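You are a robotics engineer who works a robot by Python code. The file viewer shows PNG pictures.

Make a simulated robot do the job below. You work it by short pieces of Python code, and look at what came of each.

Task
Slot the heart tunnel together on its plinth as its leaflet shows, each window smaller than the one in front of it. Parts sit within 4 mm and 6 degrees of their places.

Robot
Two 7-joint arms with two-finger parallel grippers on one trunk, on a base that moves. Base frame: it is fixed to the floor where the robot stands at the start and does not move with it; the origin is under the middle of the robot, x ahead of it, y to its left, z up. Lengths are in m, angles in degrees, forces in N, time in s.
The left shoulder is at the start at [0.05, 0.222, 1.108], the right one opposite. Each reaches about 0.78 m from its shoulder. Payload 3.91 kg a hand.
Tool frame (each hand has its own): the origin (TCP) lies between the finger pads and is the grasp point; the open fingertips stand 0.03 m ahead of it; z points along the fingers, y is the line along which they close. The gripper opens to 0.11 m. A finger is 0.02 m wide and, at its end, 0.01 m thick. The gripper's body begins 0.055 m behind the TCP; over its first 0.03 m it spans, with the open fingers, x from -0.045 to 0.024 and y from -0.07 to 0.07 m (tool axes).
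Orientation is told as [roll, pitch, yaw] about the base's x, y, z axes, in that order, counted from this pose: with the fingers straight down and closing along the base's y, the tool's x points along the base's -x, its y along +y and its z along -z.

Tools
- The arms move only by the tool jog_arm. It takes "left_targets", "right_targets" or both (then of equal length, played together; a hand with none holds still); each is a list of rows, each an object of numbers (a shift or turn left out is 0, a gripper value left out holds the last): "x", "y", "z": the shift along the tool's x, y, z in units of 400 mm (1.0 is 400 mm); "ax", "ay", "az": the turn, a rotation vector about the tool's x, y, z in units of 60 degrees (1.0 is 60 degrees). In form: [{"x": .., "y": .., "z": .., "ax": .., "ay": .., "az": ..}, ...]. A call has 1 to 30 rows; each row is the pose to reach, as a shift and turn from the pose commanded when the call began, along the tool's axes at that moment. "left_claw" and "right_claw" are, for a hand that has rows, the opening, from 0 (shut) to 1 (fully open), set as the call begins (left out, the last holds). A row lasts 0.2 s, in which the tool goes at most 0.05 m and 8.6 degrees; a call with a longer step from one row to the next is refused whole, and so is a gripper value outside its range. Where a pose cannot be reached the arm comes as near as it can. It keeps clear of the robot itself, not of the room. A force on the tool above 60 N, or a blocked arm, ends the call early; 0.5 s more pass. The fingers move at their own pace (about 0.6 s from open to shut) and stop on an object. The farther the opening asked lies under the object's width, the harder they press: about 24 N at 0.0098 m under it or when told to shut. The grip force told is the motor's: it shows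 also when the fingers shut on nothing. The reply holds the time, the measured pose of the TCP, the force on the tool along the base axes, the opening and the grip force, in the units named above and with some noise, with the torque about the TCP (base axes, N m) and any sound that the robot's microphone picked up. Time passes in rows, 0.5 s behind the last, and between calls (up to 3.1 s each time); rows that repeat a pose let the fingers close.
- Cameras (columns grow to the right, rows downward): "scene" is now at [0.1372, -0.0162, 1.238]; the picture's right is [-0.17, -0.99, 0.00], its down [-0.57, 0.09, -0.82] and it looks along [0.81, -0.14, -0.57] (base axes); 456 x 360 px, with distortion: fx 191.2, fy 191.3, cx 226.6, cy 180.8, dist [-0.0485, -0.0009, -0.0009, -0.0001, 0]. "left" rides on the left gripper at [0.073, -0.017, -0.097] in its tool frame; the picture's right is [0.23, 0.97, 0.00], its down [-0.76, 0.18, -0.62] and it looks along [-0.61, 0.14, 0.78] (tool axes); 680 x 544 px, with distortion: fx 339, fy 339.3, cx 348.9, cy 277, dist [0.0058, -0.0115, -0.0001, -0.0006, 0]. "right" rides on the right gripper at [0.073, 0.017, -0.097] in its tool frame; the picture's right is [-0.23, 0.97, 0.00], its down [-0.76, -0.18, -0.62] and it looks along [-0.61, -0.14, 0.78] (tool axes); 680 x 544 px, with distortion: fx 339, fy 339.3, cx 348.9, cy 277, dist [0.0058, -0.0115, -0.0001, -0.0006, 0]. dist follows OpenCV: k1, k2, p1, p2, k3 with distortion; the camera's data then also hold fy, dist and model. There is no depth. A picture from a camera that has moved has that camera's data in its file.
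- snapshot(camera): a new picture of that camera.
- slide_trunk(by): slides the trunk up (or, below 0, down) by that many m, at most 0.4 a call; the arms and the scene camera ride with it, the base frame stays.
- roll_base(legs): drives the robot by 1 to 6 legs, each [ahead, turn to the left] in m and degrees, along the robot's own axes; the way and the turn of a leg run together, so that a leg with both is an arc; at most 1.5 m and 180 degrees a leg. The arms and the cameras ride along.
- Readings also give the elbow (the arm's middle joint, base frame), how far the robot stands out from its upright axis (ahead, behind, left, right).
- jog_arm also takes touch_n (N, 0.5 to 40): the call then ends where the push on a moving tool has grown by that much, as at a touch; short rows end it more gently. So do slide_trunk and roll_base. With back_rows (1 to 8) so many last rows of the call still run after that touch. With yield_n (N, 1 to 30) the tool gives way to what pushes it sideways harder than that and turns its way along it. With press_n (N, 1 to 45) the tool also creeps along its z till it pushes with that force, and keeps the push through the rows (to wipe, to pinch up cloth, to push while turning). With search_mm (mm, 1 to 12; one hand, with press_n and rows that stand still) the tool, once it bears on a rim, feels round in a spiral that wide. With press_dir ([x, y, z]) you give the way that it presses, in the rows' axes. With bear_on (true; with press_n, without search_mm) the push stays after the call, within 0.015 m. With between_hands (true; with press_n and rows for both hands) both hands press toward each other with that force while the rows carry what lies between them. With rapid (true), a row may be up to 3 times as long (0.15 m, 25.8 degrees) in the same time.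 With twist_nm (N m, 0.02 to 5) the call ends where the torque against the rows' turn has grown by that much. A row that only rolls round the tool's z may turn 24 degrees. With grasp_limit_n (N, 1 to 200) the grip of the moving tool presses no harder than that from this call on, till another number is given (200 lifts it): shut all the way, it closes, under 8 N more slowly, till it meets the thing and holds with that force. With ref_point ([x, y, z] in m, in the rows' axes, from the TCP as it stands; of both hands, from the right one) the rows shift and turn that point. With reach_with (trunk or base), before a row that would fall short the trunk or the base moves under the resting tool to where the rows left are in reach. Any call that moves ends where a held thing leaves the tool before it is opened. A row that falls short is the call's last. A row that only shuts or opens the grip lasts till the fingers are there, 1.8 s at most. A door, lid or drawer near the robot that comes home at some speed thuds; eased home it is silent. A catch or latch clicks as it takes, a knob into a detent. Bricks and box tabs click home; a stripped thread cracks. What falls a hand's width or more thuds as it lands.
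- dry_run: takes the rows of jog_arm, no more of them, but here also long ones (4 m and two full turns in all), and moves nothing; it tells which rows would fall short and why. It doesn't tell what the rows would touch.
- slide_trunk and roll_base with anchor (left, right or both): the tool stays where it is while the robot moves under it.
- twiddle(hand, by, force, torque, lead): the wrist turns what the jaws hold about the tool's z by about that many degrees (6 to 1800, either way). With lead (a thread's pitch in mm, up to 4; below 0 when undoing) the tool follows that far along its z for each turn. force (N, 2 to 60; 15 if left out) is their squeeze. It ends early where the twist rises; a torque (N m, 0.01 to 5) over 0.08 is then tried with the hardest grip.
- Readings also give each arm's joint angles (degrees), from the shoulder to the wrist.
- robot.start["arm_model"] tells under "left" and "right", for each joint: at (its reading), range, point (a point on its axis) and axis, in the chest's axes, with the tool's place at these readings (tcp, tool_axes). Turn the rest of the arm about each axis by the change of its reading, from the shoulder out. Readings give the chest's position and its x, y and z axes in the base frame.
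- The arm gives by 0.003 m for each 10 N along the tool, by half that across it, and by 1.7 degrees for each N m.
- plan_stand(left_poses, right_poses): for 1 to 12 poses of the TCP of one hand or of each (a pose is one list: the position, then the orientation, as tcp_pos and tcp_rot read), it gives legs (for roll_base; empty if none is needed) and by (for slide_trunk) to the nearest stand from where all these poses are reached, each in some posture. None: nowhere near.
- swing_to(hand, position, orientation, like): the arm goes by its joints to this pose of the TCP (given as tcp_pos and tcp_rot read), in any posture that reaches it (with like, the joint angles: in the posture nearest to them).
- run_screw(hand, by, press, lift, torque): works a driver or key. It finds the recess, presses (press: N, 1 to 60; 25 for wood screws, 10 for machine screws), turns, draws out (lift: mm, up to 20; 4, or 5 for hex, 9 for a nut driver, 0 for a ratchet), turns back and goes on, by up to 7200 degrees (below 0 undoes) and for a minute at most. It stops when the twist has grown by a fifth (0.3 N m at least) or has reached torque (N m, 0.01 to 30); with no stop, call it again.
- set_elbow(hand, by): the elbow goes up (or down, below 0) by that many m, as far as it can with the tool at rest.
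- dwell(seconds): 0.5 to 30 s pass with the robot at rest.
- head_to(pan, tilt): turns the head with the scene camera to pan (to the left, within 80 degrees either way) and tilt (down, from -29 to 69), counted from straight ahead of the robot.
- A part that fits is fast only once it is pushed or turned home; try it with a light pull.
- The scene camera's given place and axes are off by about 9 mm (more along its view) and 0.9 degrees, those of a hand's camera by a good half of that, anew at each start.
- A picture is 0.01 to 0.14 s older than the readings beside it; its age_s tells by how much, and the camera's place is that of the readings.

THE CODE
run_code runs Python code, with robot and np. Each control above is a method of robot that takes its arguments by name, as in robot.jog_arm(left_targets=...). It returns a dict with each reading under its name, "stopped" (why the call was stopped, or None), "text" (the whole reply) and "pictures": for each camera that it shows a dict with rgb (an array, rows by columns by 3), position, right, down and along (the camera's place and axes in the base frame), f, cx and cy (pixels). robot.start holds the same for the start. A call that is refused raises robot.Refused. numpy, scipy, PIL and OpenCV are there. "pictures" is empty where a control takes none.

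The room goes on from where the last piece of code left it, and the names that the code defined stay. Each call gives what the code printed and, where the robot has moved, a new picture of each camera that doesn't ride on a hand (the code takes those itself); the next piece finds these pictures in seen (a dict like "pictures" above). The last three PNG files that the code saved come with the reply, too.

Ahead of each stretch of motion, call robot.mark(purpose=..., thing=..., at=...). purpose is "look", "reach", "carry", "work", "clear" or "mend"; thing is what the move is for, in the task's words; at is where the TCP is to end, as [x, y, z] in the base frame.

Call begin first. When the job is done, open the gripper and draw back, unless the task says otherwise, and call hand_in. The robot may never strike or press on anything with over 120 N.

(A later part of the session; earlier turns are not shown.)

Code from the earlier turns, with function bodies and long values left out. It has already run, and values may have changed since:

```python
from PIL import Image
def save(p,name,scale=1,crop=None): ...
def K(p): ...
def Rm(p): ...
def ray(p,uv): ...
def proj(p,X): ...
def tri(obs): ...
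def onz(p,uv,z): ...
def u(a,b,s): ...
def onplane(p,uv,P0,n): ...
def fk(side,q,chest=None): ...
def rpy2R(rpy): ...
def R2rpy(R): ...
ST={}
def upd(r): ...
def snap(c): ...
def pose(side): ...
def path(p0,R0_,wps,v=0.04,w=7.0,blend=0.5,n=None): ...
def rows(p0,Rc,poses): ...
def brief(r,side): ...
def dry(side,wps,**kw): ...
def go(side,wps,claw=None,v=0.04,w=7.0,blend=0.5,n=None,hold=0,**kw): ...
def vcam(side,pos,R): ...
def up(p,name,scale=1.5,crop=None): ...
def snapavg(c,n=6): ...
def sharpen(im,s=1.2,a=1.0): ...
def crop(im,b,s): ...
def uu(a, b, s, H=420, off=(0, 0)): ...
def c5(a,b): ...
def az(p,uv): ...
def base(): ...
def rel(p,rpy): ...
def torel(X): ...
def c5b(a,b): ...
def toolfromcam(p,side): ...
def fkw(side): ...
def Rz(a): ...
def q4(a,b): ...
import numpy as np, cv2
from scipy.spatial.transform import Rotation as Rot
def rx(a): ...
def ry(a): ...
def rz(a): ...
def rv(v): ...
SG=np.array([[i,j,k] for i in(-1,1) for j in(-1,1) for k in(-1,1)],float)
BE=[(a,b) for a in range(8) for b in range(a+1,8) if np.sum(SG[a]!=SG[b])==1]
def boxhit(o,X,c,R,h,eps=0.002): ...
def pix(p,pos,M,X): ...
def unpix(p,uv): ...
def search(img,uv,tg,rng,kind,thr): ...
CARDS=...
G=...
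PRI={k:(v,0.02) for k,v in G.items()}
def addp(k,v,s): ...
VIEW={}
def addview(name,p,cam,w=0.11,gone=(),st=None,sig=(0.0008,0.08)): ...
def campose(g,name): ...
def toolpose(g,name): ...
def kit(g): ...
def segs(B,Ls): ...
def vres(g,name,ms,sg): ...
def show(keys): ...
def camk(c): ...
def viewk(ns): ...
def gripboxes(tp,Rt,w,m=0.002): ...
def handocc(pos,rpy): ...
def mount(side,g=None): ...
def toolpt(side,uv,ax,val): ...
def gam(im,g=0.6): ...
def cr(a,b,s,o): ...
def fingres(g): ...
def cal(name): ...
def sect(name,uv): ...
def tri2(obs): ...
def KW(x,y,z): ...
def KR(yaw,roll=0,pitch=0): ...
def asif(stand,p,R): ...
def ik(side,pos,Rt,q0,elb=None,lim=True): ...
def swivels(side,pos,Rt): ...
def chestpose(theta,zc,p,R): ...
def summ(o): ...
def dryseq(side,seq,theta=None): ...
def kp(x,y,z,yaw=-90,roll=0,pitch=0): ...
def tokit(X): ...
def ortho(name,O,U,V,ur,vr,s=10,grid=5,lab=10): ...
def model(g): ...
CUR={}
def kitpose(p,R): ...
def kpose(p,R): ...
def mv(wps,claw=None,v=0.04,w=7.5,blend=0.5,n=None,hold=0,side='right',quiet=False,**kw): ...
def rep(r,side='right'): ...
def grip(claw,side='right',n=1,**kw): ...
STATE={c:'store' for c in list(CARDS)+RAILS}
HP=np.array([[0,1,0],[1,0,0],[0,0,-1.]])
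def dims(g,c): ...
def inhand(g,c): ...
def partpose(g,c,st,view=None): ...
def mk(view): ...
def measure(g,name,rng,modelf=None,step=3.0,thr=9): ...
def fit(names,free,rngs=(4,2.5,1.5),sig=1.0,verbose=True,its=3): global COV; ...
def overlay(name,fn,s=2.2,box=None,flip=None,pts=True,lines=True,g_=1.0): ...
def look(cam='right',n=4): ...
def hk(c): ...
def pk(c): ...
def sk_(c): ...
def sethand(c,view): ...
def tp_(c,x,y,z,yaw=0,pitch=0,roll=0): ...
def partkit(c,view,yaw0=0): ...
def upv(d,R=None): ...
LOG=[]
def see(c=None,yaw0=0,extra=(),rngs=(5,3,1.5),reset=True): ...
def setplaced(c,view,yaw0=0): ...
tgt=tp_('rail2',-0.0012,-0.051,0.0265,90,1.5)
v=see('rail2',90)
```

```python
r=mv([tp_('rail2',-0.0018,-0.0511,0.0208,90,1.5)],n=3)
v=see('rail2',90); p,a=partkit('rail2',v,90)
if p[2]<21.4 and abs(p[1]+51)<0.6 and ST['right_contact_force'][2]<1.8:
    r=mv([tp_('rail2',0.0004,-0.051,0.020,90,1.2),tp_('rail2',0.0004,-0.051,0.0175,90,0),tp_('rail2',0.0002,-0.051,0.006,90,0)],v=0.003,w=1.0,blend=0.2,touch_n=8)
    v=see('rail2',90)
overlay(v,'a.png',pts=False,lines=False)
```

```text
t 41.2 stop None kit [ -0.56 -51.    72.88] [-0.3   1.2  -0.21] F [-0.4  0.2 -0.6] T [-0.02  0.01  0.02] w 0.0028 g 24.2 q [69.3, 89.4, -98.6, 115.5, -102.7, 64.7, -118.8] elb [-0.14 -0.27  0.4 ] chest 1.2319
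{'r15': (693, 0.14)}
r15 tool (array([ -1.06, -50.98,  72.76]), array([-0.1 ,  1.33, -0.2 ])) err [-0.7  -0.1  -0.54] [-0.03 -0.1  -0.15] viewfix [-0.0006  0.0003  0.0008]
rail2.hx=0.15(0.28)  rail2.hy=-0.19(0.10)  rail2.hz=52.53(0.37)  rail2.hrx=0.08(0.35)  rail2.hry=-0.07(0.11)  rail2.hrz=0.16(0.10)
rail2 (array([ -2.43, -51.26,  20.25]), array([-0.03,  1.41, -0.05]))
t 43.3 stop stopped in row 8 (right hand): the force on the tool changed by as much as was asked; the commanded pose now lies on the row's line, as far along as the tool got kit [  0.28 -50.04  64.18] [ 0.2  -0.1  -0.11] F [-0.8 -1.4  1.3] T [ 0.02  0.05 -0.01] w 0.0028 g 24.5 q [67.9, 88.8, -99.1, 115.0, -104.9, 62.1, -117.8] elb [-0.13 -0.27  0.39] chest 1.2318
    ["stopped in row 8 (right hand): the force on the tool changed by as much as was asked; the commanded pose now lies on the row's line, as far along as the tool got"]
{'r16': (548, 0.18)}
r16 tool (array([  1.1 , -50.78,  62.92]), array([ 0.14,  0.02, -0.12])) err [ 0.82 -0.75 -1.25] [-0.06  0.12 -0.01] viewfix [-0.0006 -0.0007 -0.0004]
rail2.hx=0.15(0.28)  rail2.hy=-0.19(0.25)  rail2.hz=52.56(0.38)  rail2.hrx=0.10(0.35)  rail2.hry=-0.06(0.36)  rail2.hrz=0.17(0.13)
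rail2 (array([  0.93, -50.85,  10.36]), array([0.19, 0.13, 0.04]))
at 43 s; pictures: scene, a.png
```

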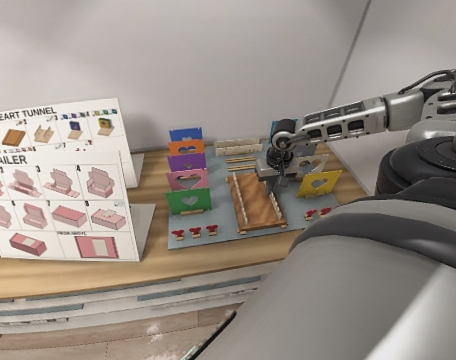

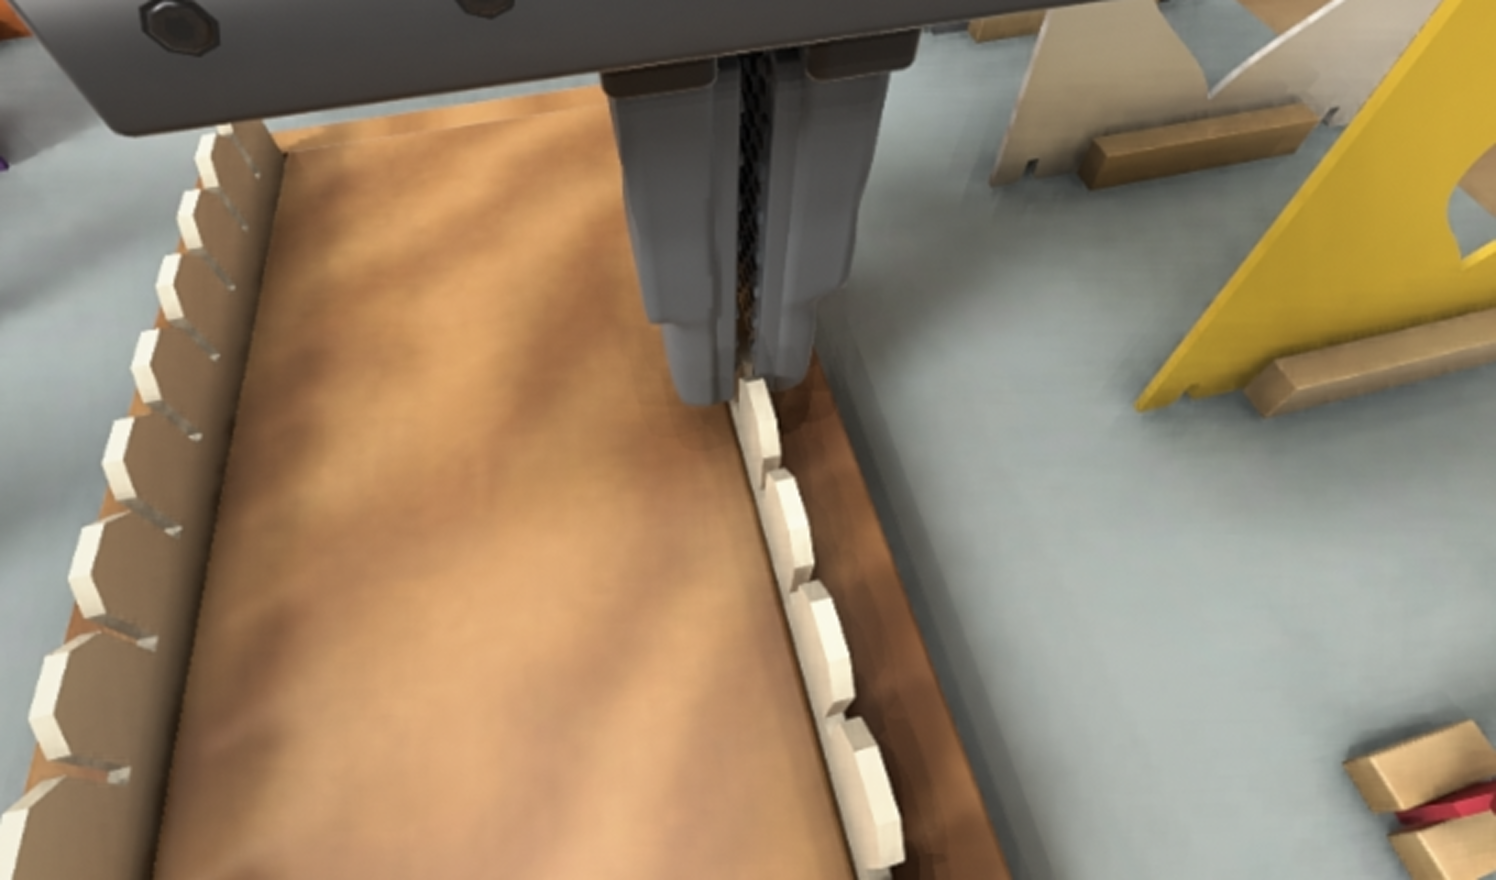

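```python
setplaced('rail2',v,90)
robot.mark(purpose="clear",thing="second bottom comb",at=upv(0.05)[0].tolist())
r=grip(0.22)
def cardgrip(c,dz=0,dy=0,depth=0.018,roll=0,pitch=0):
    p,R=partpose(G,c,'store'); tip=p+R@np.array([0,dy,0.110-depth]); Rt=KR(-90,roll,pitch)
    return tip-0.03*Rt[:,2]+np.array([0,0,dz]),Rt
robot.mark(purpose="reach",thing="grey panel",at=cardgrip('grey')[0].tolist())
r=mv([upv(0.04),kp(.05,-.09,.165,-40),cardgrip('grey',0.045),cardgrip('grey')],v=0.03,w=8,blend=0.7,hold=1)
v=see(extra=sk_('grey'))
overlay(v,'a.png',pts=True)
def cardortho(view,c,ur,vr,s=20):
    p,R=partpose(G,c,VIEW[view].get('state',{}).get(c,'store'),view); pos,_=campose(G,view); sg=np.sign((pos-p)@R[:,0])
    return ortho(view,p+sg*0.001*R[:,0],-R[:,1],R[:,2],ur,vr,s,1,5)
Image.fromarray(np.hstack([cardortho('r11','pink',(40,66),(-5,15)),cardortho('r16','white',(-66,-40),(-5,15)),cardortho('r14','yellow',(-66,-40),(95,115))])).save('b.png')
```

```text
t 43.8 stop None kit [  0.28 -50.14  64.18] [ 0.2  -0.1  -0.11] F [ 0.3 -0.   0.5] T [ 0.01  0.01 -0.02] w 0.0247 g 0.0 q [67.9, 88.8, -99.1, 115.0, -104.9, 62.1, -117.8] elb [-0.13 -0.27  0.39] chest 1.2318
t 47.5 stop None kit [ 138.8  -204.21  122.78] [ -0.3    0.2  -89.71] F [0.1 0.3 0.1] T [ 0.03 -0.01  0.01] w 0.0247 g 0.2 q [68.7, 88.1, -86.2, 72.9, -85.6, 73.3, -73.9] elb [-0.13 -0.26  0.39] chest 1.2319
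{'r17': (680, 0.21)}
r17 tool (array([ 141.26, -204.19,  121.73]), array([ -0.33,   0.16, -89.7 ])) err [ 0.61  1.34 -0.21] [-0.33  0.16  0.3 ] viewfix [0.0014 0.0004 0.0002]
grey.x=138.74(0.25)  grey.y=-204.99(0.22)  grey.yaw=-1.14(0.09)  grey.tilt=1.94(0.15)
at 48 s; pictures: scene, a.png, b.png
```

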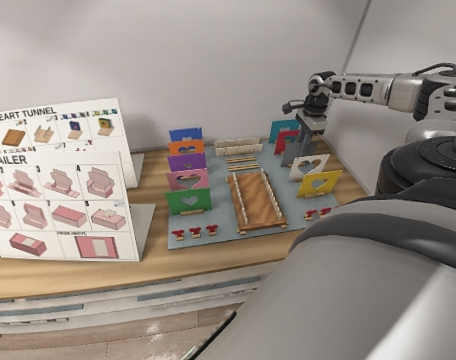

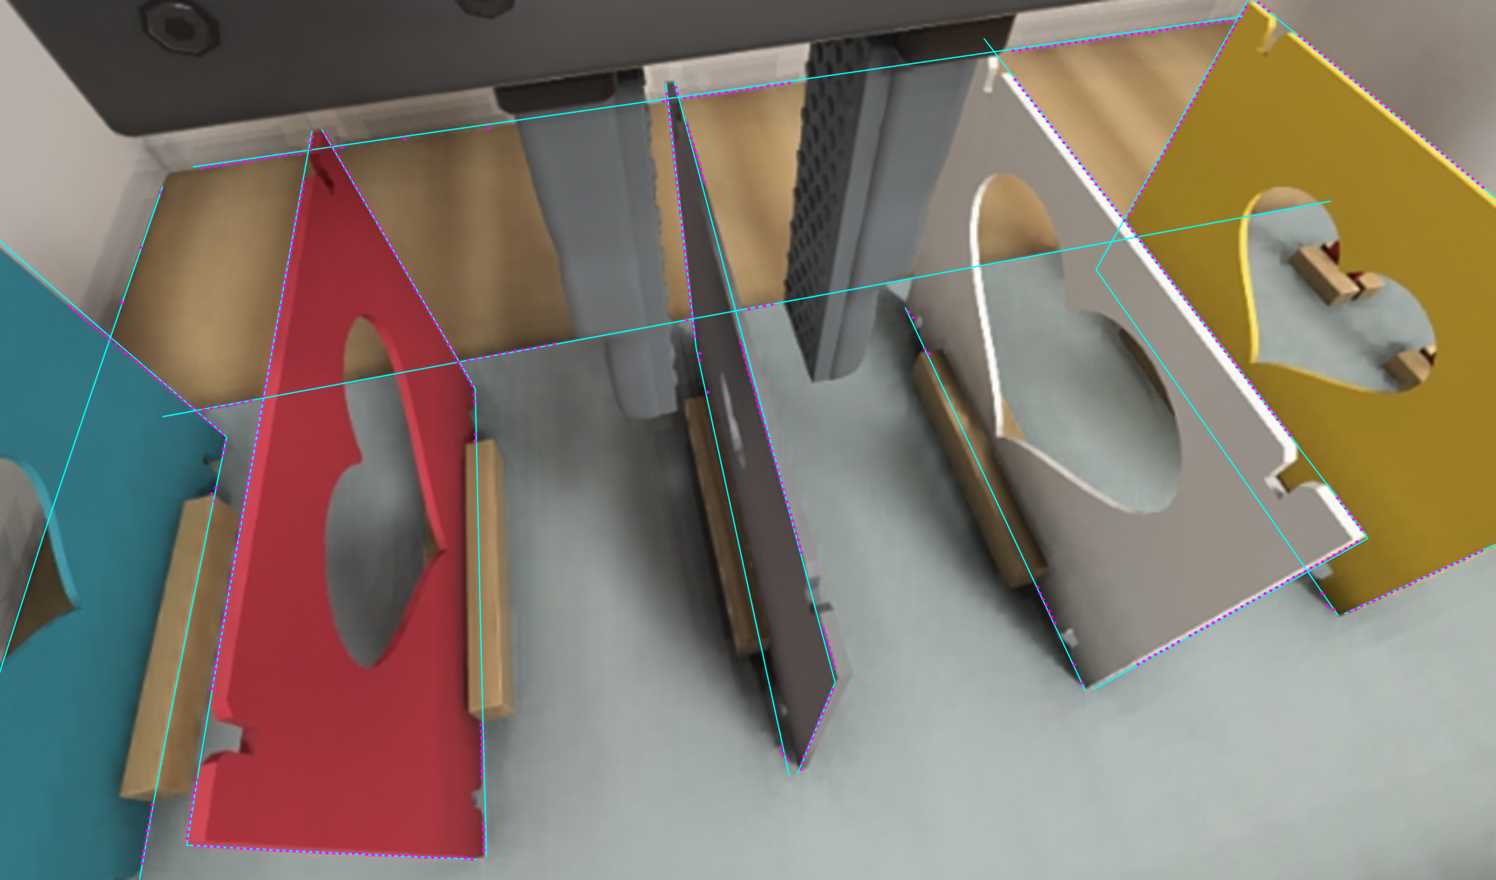

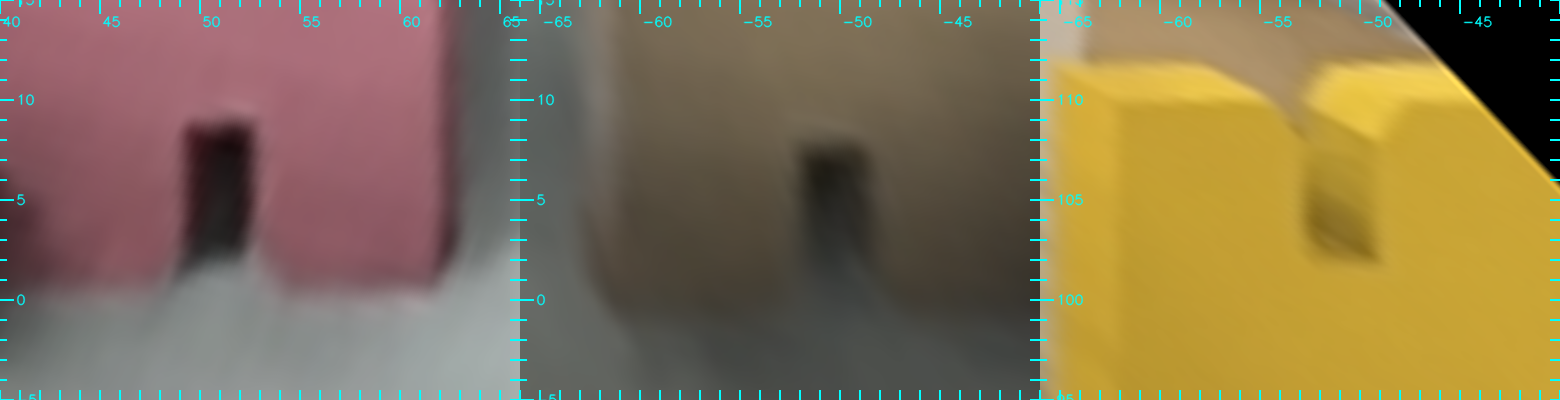

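```python
def measure(g,name,rng,modelf=None,step=3.0,thr=8):
    v=VIEW[name];p=v['p'];pos,M=campose(g,name);B,Ls=mk(name)(g);keys,A,Bq=segs(B,Ls)
    occ=[(n,b) for n,b in B.items() if n!='mat']
    gb=gripboxes(*toolpose(g,name),v['w'],0.001) if v['cam']!='scene' else []
    gb=gb+v.get('occ',[]); stt=v.get('state') or {}
    H,Wd=p['rgb'].shape[:2]; out=[]; sk=v.get('skip',())
    for idx,((n,e),a,b) in enumerate(zip(keys,A,Bq)):
        own=n.split('/')[0]
        if (n,e) in sk or n in sk or own in sk: continue
        kind='edge'; comb=False; crease=False
        if n in B:
            c,R,h=B[n]; ia,ib=BE[e]; ol=R.T@(pos-c)
            ff=[ol[k]*SG[ia][k]>h[k] for k in range(3) if SG[ia][k]==SG[ib][k]]
            top=SG[ia][2]>0 and SG[ib][2]>0
            if n=='mat':
                if not top or (SG[ia][0]>0 and SG[ib][0]>0) or all(ff): 
                    if not (top and all(ff) and SG[ia][0]<0 and SG[ib][0]<0): continue
            elif n=='plinth':
                if not top: continue
            elif not any(ff): continue
            elif all(ff): crease=True
            if np.linalg.norm(a-b)<0.008: continue
            comb=SG[ia][1]!=SG[ib][1] and ((top and n in('rail1','rail2')) or (not top and n in('rail3','rail4')))
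            if n in('mat','plinth'): crease=False
        else: kind=Ls[n][2]
        if max((a-pos)@M[2],(b-pos)@M[2])<0.02: continue
        if kind=='short': t=np.array([0.5])
        else:
            t=np.linspace(0,1,200); e2=pix(p,pos,M,a+t[:,None]*(b-a)); cs=np.r_[0,np.cumsum(np.minimum(np.linalg.norm(np.diff(e2,axis=0),axis=1),30))]
            if cs[-1]<7: continue
            t=np.interp(np.arange(2.5,cs[-1]-2.4,max(step,cs[-1]/150)),cs,t)
            if comb: t=t[np.abs(((t-.5)*196+9)%18-9)<3.3]
            if n in CARDS and SG[ia][1]!=SG[ib][1]: t=t[np.abs(np.abs((t-.5)*124)-51)>4.5]
            if not len(t): continue
        X=a+t[:,None]*(b-a); uv=pix(p,pos,M,X); tg=pix(p,pos,M,X+1e-3*(b-a))-uv; tl=np.linalg.norm(tg,axis=1); tg/=tl[:,None]+1e-12
        if kind=='short' and tl[0]*1000<4.5: continue
        ok=(uv[:,0]>5)&(uv[:,0]<Wd-6)&(uv[:,1]>5)&(uv[:,1]<H-6)&((X-pos)@M[2]>0.02)
        if crease:
            d=pix(p,pos,M,X-2*h[0]*SG[ia][0]*R[:,0])-uv; ok&=np.abs(d[:,0]*tg[:,1]-d[:,1]*tg[:,0])>3.2
        if not ok.any(): continue
        for n2,(c,R,h) in occ:
            if n2!=own: ok&=~boxhit(pos,X,c,R,h+(0 if n2[0]=='_' or n2=='plinth' else 0.0008),0.0005 if n2[0]=='_' or n2=='plinth' else 0.003)
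        for c,R,h in gb: ok&=~boxhit(pos,X,c,R,h,0)
        if not ok.any(): continue
        q,good=search(v['img'],uv[ok],tg[ok],min(rng,2.5) if crease else rng,'edge' if kind=='short' else kind,thr if kind in('edge','short') else 5)
        if good.any():
            rp=4 if kind=='short' else 1
            out.append((np.full(good.sum()*rp,idx),np.repeat(unpix(p,q[good]),rp,0),np.repeat(q[good],rp,0)))
    if not out: return np.zeros(0,int),np.zeros((0,3)),np.zeros((0,2))
    return tuple(np.concatenate(x) for x in zip(*out))
G['grey.x']=0.1368;G['grey.yaw']=0.;G['grey.tilt']=2.0;G['grey.y']=-0.2053
for c in CARDS:
    PRI[c+'.x']=(-0.0145+0.0757*CARDS[c][0],0.001);PRI[c+'.y']=(0.205*CARDS[c][1],0.0007);PRI[c+'.yaw']=(0,0.25);PRI[c+'.tilt']=(1.8,1.0)
rc=[k for c in('grey','red','teal','white','yellow') for k in sk_(c)]
fit([v,'r2','r4','r5'],viewk([v,'r2','r4','r5'])+rc,rngs=(2,1.5,1.5)); show(rc); print(kpose(*toolpose(G,v)),kpose(*cardgrip('grey')))
overlay(v,'a.png',pts=True)
```

```text
{'r17': (897, 0.11), 'r2': (975, 0.13), 'r4': (1034, 0.13), 'r5': (837, 0.13)}
grey.x=137.31(0.19)  grey.y=-205.63(0.15)  grey.yaw=-0.03(0.06)  grey.tilt=2.03(0.09)  red.x=213.56(0.19)  red.y=-205.66(0.14)  red.yaw=-0.02(0.06)  red.tilt=1.97(0.07)  teal.x=289.56(0.25)  teal.y=-205.21(0.27)  teal.yaw=0.05(0.14)  teal.tilt=1.33(0.23)  white.x=61.39(0.22)  white.y=-205.47(0.15)  white.yaw=-0.04(0.09)  white.tilt=1.99(0.11)  yellow.x=-14.82(0.23)  yellow.y=-205.74(0.18)  yellow.yaw=-0.13(0.10)  yellow.tilt=2.06(0.14)
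(array([ 141.25, -204.26,  121.89]), array([ -0.22,   0.13, -89.77])) (array([ 140.56, -205.63,  121.94]), array([ -0.,   0., -90.]))
at 48 s; pictures: a.png
```

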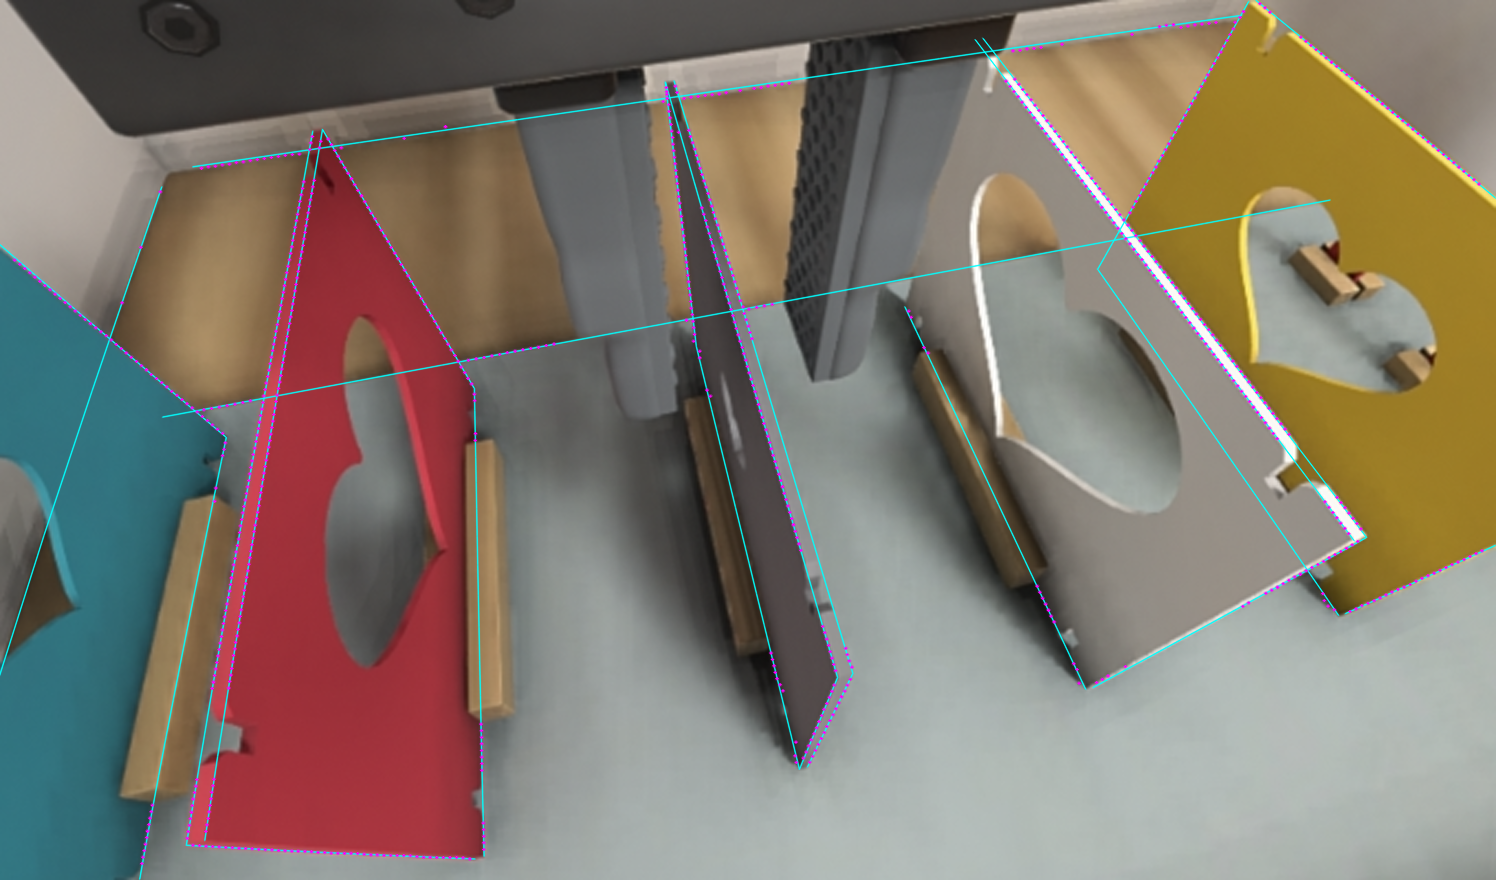

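```python
def cardgrip(c,dz=0,dy=0,depth=0.018,roll=0,pitch=0):
    tip=KW(G[c+'.x']+0.0003,G[c+'.y'],0)+kit(G)[1]@ry(pitch)@np.array([0,dy,0.110-depth]); Rt=KR(-90,roll,0); Rt=kit(G)[1]@ry(pitch)@kit(G)[1].T@Rt
    return tip-0.03*Rt[:,2]+np.array([0,0,dz]),Rt
def sethand(c,tool,pitch=0):
    tp,Rt=tool; p,R=partpose(G,c,'store'); R=kit(G)[1]@ry(pitch); h=Rt.T@(p-tp); rr=np.degrees(Rot.from_matrix(HP.T@Rt.T@R).as_rotvec())
    addp(c+'.hx',h[0],0.001);addp(c+'.hy',0.,0.0008);addp(c+'.hz',h[2],0.001);addp(c+'.hrx',rr[0],0.5);addp(c+'.hry',0.,0.5);addp(c+'.hrz',0.,0.4)
    STATE[c]='held'
CUR['right']=toolpose(G,v)
r=mv([cardgrip('grey')],claw=0.0,n=2,hold=1)
sethand('grey',CUR['right']); v=see('grey')
overlay(v,'b.png',pts=True)
assert 0.0008<ST['right_gripper_width']<0.0026
SLOT=lambda k: -0.081+0.018*(k-1)
tgt=tp_('grey',SLOT(10),0,0.054)
robot.mark(purpose="carry",thing="grey panel",at=tp_('grey',SLOT(10),0,0.020)[0].tolist())
r=mv([upv(0.045),tp_('grey',0.125,-0.17,0.068),tp_('grey',SLOT(10),-0.01,0.07),tgt],v=0.028,blend=0.7,hold=1)
v=see('grey',extra=pk('rail1')+pk('rail2'))
overlay(v,'a.png',pts=True)
```

```text
t 48.2 stop None kit [ 137.08 -204.73  121.68] [  0.1   -0.   -90.21] F [-0.5  0.2  0.7] T [-0.07  0.01 -0.03] w 0.0013 g 23.9 q [68.5, 88.8, -86.3, 73.8, -85.1, 72.8, -73.5] elb [-0.13 -0.26  0.4 ] chest 1.2319
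{'r18': (869, 0.13)}
r18 tool (array([ 138.17, -205.09,  122.27]), array([  0.17,  -0.01, -90.23])) err [0.56 0.54 0.27] [ 0.17 -0.01 -0.23] viewfix [ 0.001   0.0005 -0.0003]
grey.hx=-1.19(0.34)  grey.hy=-0.31(0.28)  grey.hz=121.77(0.97)  grey.hrx=0.32(0.20)  grey.hry=0.06(0.13)  grey.hrz=0.06(0.17)
grey (array([ 137.88, -205.92,    0.5 ]), array([ 0.49,  0.05, -0.17]))
t 51.0 stop None kit [ 81.08   0.63 175.68] [ -0.5   -0.1  -89.71] F [-0.1  0.9  0.1] T [-0.01  0.02  0.  ] w 0.0013 g 24.0 q [75.0, 78.2, -81.0, 103.1, -94.6, 85.5, -33.2] elb [-0.09 -0.23  0.39] chest 1.2371
{'r19': (1126, 0.19)}
r19 tool (array([ 80.89,   1.85, 176.02]), array([ -0.44,  -0.08, -89.69])) err [-0.29 -0.02  0.25] [-0.13 -0.02  0.37] viewfix [-0.0005  0.0007 -0.    ]
grey.hx=-1.27(0.30)  grey.hy=-0.32(0.13)  grey.hz=121.65(0.95)  grey.hrx=0.28(0.18)  grey.hry=0.07(0.07)  grey.hrz=0.05(0.12)
grey (array([80.74, -0.36, 54.38]), array([-0.16, -0.01,  0.36]))
rail1.px=-0.34(0.25)  rail1.py=51.00(0.38)  rail1.pz=10.39(0.39)  rail1.prx=0.07(0.23)  rail1.pry=0.27(0.62)  rail1.prz=0.07(0.08)  rail2.px=0.72(0.30)  rail2.py=-50.74(0.46)  rail2.pz=10.35(0.52)  rail2.prx=0.14(0.30)  rail2.pry=0.31(0.86)  rail2.prz=0.05(0.17)
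at 51 s; pictures: scene, b.png, a.png
```

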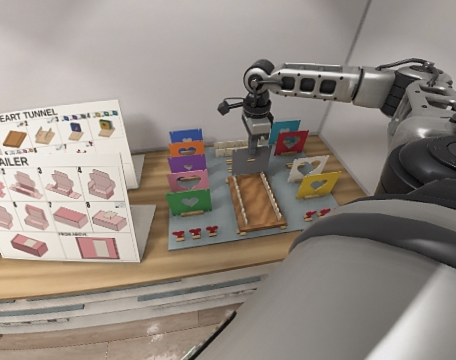

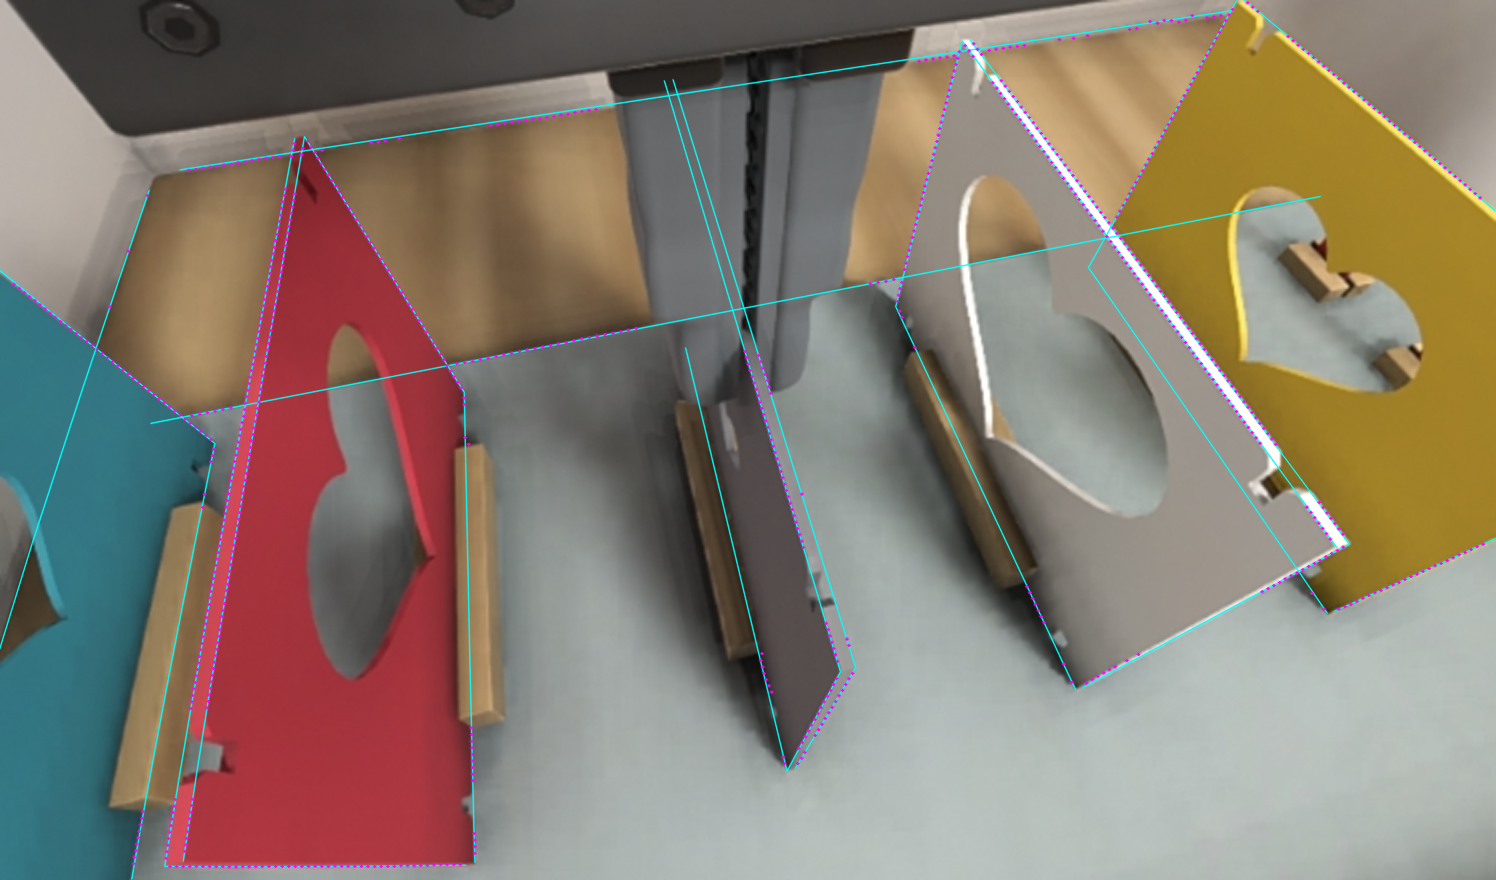

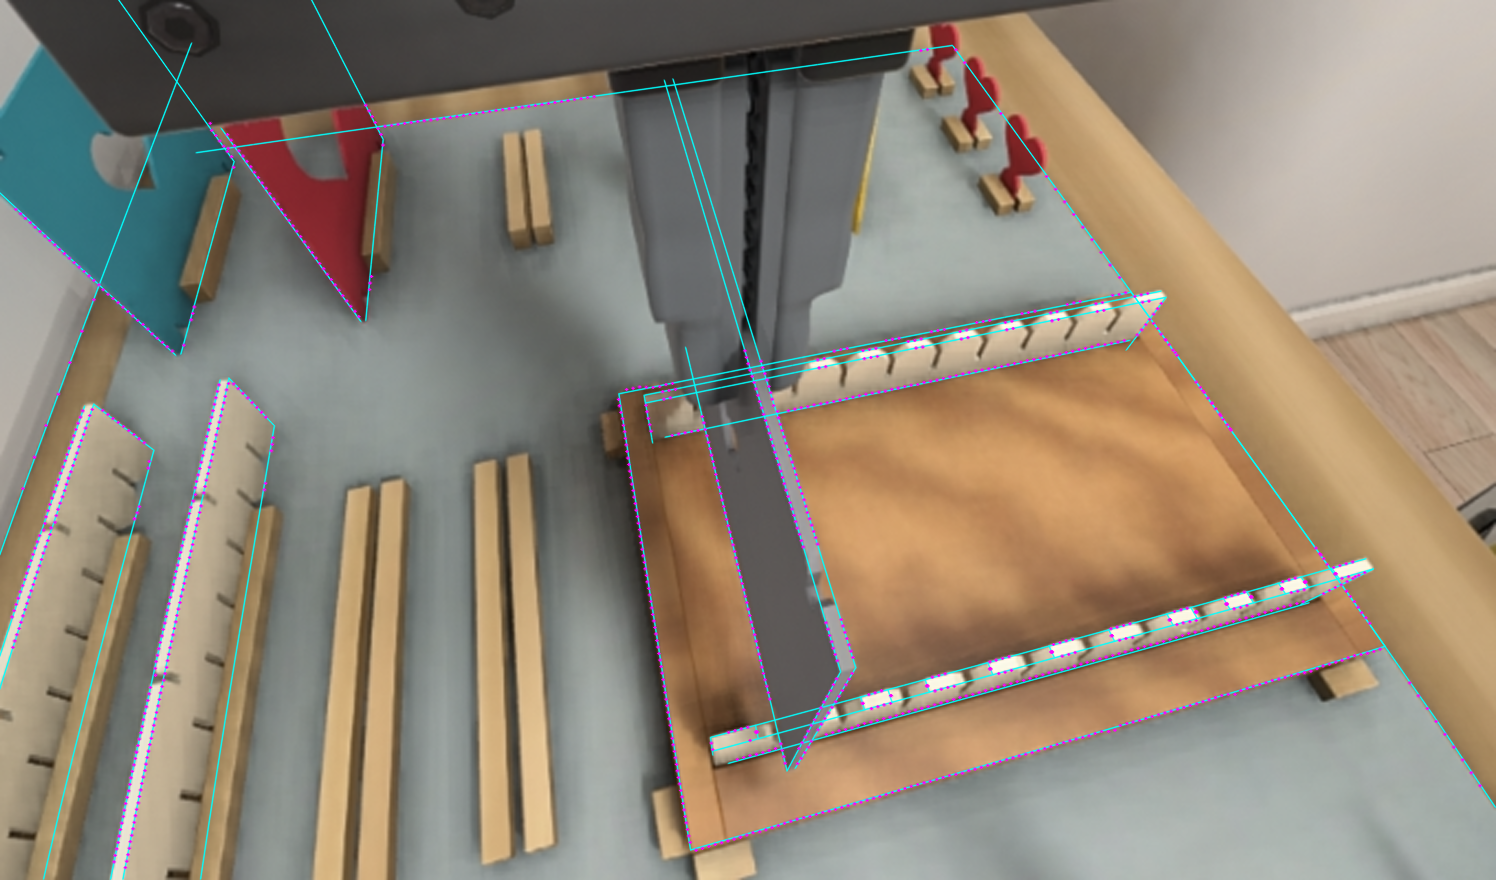

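```python
def slotxy(k):
    return SLOT(k)+(G['rail1.px']+G['rail2.px'])/2,(G['rail1.py']+G['rail2.py'])/2,np.degrees((G['rail2.px']-G['rail1.px'])/0.102)*0.6
def insert(c,k,tn=9):
    x,y,yw=slotxy(k)
    return mv([tp_(c,x,y,0.047,yw),tp_(c,x,y,0.015,yw)],v=0.005,blend=0.2,touch_n=tn)
r=insert('grey',10)
v=see('grey')
overlay(v,'a.png',pts=False,lines=False)
```

```text
t 53.7 stop stopped in row 10 (right hand): the force on the tool changed by as much as was asked; the commanded pose now lies on the row's line, as far along as the tool got kit [ 81.46   0.32 142.28] [ -0.4   -0.1  -89.71] F [0.5 0.6 1.3] T [ 0.07 -0.02 -0.01] w 0.0013 g 24.5 q [70.9, 77.2, -82.5, 101.8, -96.8, 80.3, -33.2] elb [-0.1  -0.22  0.38] chest 1.237
    ["stopped in row 10 (right hand): the force on the tool changed by as much as was asked; the commanded pose now lies on the row's line, as far along as the tool got"]
{'r20': (993, 0.19)}
r20 tool (array([ 80.34,   1.87, 142.14]), array([ -0.3 ,  -0.24, -89.69])) err [-1.12  1.55 -0.14] [ 0.1  -0.14  0.02] viewfix [-0.0007  0.0008  0.0006]
grey.hx=-1.32(0.31)  grey.hy=-0.45(0.13)  grey.hz=121.64(0.95)  grey.hrx=0.26(0.19)  grey.hry=0.11(0.08)  grey.hrz=-0.04(0.13)
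grey (array([80.41, -0.09, 20.52]), array([-0.04, -0.13,  0.27]))
at 54 s; pictures: scene, a.png
```

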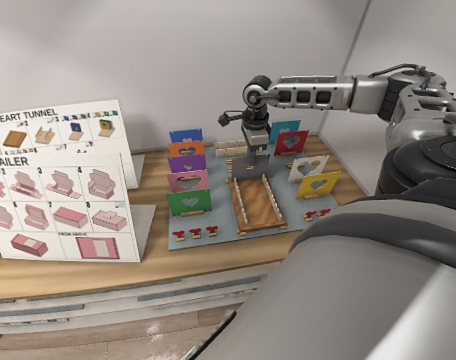

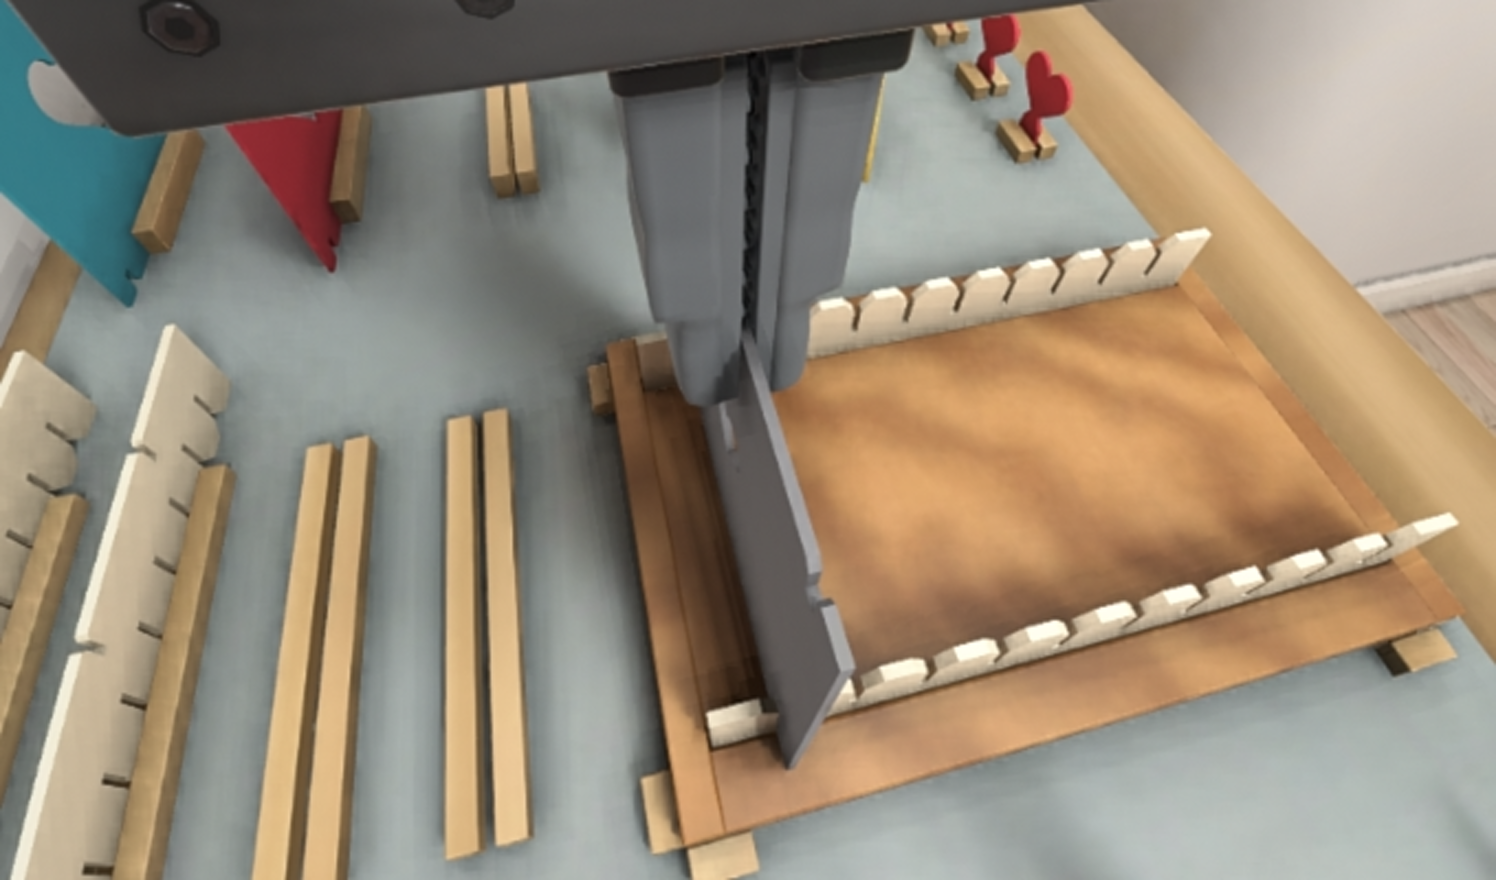

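```python
def release(c,view,nxt=0.032):
    setplaced(c,view)
    robot.mark(purpose="clear",thing=c+" panel",at=upv(nxt)[0].tolist())
    r=grip(0.065)
    return mv([upv(nxt)],v=0.02,n=2)
def fetch(c,via=(),**kw):
    robot.mark(purpose="reach",thing=c+" panel",at=cardgrip(c,**kw)[0].tolist())
    r=mv(list(via)+[cardgrip(c,0.046,**kw),cardgrip(c,**kw)],claw=0.22,v=0.034,w=8,blend=0.6,hold=1)
    return see(extra=sk_(c),rngs=(4,2.5,1.5))
release('grey',v)
v=fetch('purple')
print(kpose(*cardgrip('purple')))
overlay(v,'a.png',pts=False)
```

```text
t 54.2 stop None kit [ 80.07   0.48 140.88] [ -0.4   -0.1  -89.71] F [ 0.4 -0.1  0.1] T [ 0.04 -0.03 -0.02] w 0.0081 g 0.0 q [70.8, 77.4, -82.6, 101.9, -96.8, 80.0, -33.3] elb [-0.09 -0.23  0.39] chest 1.2371
t 55.0 stop None kit [ 79.92   1.69 175.28] [ -0.3   -0.1  -89.61] F [0.4 0.2 0.3] T [-0.02  0.    0.01] w 0.0081 g 0.0 q [73.7, 78.2, -79.9, 103.2, -94.9, 85.3, -33.2] elb [-0.09 -0.23  0.39] chest 1.2371
t 57.5 stop None kit [139.22 204.3  120.98] [  0.2   -0.1  -90.31] F [ 0.4 -0.6  0.5] T [ 0.01 -0.02  0.01] w 0.024 g 0.1 q [74.0, 36.9, -80.9, 65.3, -101.4, 84.1, -29.6] elb [-0.02 -0.03  0.34] chest 1.2371
{'r21': (889, 0.27)}
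r21 tool (array([139.49, 203.94, 120.3 ]), array([  0.09,   0.02, -90.25])) err [ 2.15 -0.82 -1.7 ] [ 0.09  0.02 -0.25] viewfix [-0.0008 -0.0001 -0.0002]
purple.x=137.26(0.18)  purple.y=203.67(0.17)  purple.yaw=0.06(0.07)  purple.tilt=0.95(0.10)
(array([137.56, 203.67, 122.  ]), array([ -0.,   0., -90.]))
at 58 s; pictures: scene, a.png
```

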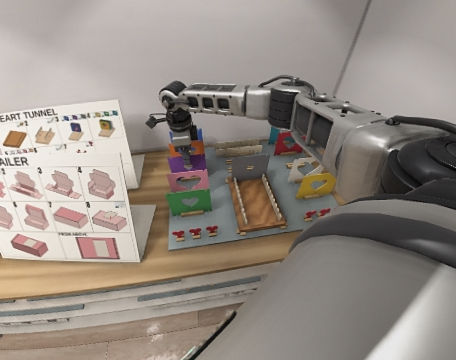

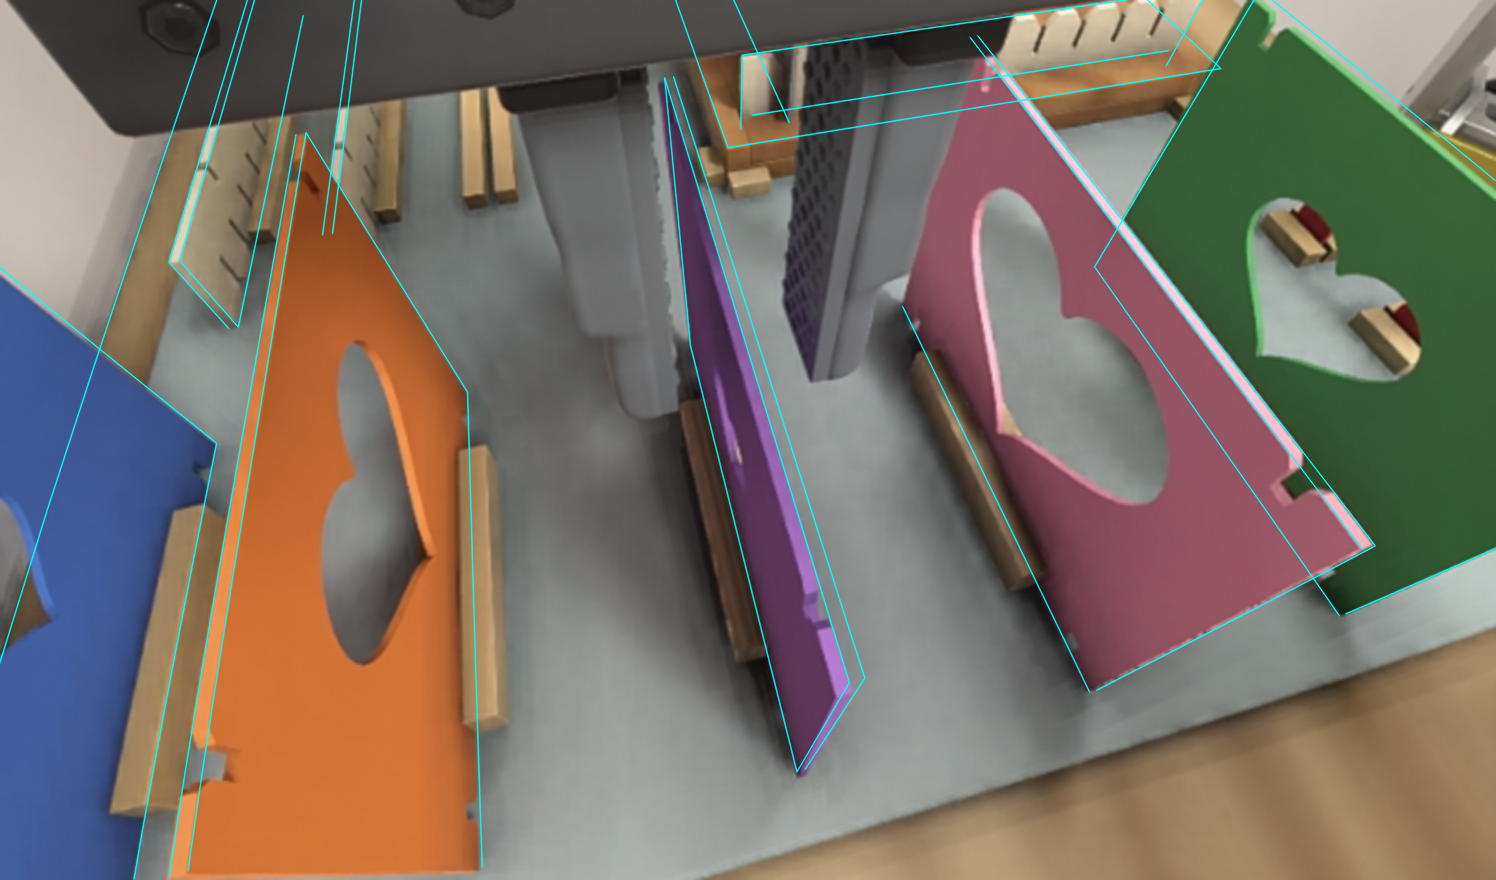

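```python
for c in('green','pink','purple','orange','blue','teal'):
    G[c+'.tilt']=2.0; PRI[c+'.tilt']=(2.0,0.3); G[c+'.x']=-0.0147+0.076*CARDS[c][0]-(0.001 if CARDS[c][0]==4 else 0); G[c+'.yaw']=0; PRI[c+'.x']=(G[c+'.x'],0.0007)
    if c!='teal': G[c+'.y']=0.2047
lc=[k for c in('green','pink','purple','orange','blue','teal') for k in sk_(c)]
vs=[v,'r2','r4','r5','r17','r19']
fit(vs,viewk(vs),rngs=(2.5,)); fit(vs,viewk(vs)+lc,rngs=(2,1.5,1.5)); show(lc); print(kpose(*toolpose(G,v)))
overlay(v,'b.png',pts=False)
def see(c=None,yaw0=0,extra=(),rngs=(4,2.5),reset=True,r2=(2,1.5)):
    v=look(); old=set(VIEW[v]['skip'])
    if c: VIEW[v]['skip']=old|{c}
    fit([v],viewk([v]),rngs=rngs,verbose=False); VIEW[v]['skip']=old
    fit([v],viewk([v])+(hk(c) if c else [])+list(extra),rngs=r2); a=toolpose(G,v); b=CUR['right']
    ko,Rk=kit(G); e=(Rk.T@(a[0]-b[0])*1000).round(2); er=np.degrees(Rot.from_matrix(Rk.T@a[1]@b[1].T@Rk).as_rotvec()).round(2)
    print(v,'tool',kpose(*a),'err',e,er,'viewfix',np.array([G[k] for k in viewk([v])[:3]]).round(4)); LOG.append((v,e,er))
    if c: show(hk(c)); print(c,partkit(c,v,yaw0))
    if extra: show(extra)
    if reset: CUR['right']=a
    return v
def fetch(c,via=(),**kw):
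    robot.mark(purpose="reach",thing=c+" panel",at=cardgrip(c,**kw)[0].tolist())
    r=mv(list(via)+[cardgrip(c,0.046,**kw),cardgrip(c,**kw)],claw=0.22,v=0.034,w=8,blend=0.6,hold=1)
    return see(extra=sk_(c))
def take(c,**kw):
    r=mv([cardgrip(c,**kw)],claw=0.0,n=2,hold=1)
    sethand(c,CUR['right'],kw.get('pitch',0)); G[c+'.hy']=-0.0003; v=see(c,r2=(2.5,1.5))
    assert 0.0008<ST['right_gripper_width']<0.0026
    return v
CUR['right']=toolpose(G,v)
v=take('purple')
overlay(v,'a.png',pts=False)
```

```text
{'r21': (985, 0.2), 'r2': (968, 0.14), 'r4': (1067, 0.17), 'r5': (834, 0.13), 'r17': (928, 0.14), 'r19': (1106, 0.22)}
{'r21': (1023, 0.13), 'r2': (964, 0.13), 'r4': (1000, 0.14), 'r5': (823, 0.14), 'r17': (882, 0.11), 'r19': (1124, 0.2)}
green.x=-15.15(0.19)  green.y=204.91(0.14)  green.yaw=0.03(0.10)  green.tilt=1.92(0.12)  pink.x=60.89(0.21)  pink.y=204.81(0.14)  pink.yaw=0.12(0.09)  pink.tilt=2.05(0.11)  purple.x=136.99(0.18)  purple.y=204.92(0.15)  purple.yaw=0.04(0.06)  purple.tilt=1.98(0.09)  orange.x=213.35(0.16)  orange.y=205.11(0.24)  orange.yaw=-0.04(0.06)  orange.tilt=1.90(0.07)  blue.x=289.27(0.18)  blue.y=205.24(0.22)  blue.yaw=0.01(0.15)  blue.tilt=1.98(0.19)  teal.x=288.92(0.26)  teal.y=-204.92(0.27)  teal.yaw=0.09(0.10)  teal.tilt=1.83(0.15)
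(array([139.24, 204.04, 120.55]), array([  0.16,  -0.04, -90.25]))
t 58.2 stop None kit [136.21 204.13 123.08] [  0.2   -0.1  -90.31] F [-0.2 -0.4  0. ] T [ 0.04 -0.05  0.  ] w 0.001 g 24.3 q [74.1, 37.1, -80.8, 66.1, -101.4, 84.3, -29.0] elb [-0.02 -0.04  0.35] chest 1.2371
{'r22': (952, 0.14)}
r22 tool (array([137.14, 204.76, 122.37]), array([  0.14,  -0.05, -90.25])) err [-0.14 -0.17  0.37] [ 0.14 -0.05 -0.25] viewfix [-0.0008  0.0003  0.0004]
purple.hx=0.25(0.37)  purple.hy=-0.39(0.25)  purple.hz=121.74(0.95)  purple.hrx=-0.03(0.22)  purple.hry=0.04(0.12)  purple.hrz=0.10(0.14)
purple (array([136.86, 205.31,   0.63]), array([ 0.11, -0.01, -0.15]))
at 58 s; pictures: scene, b.png, a.png
```

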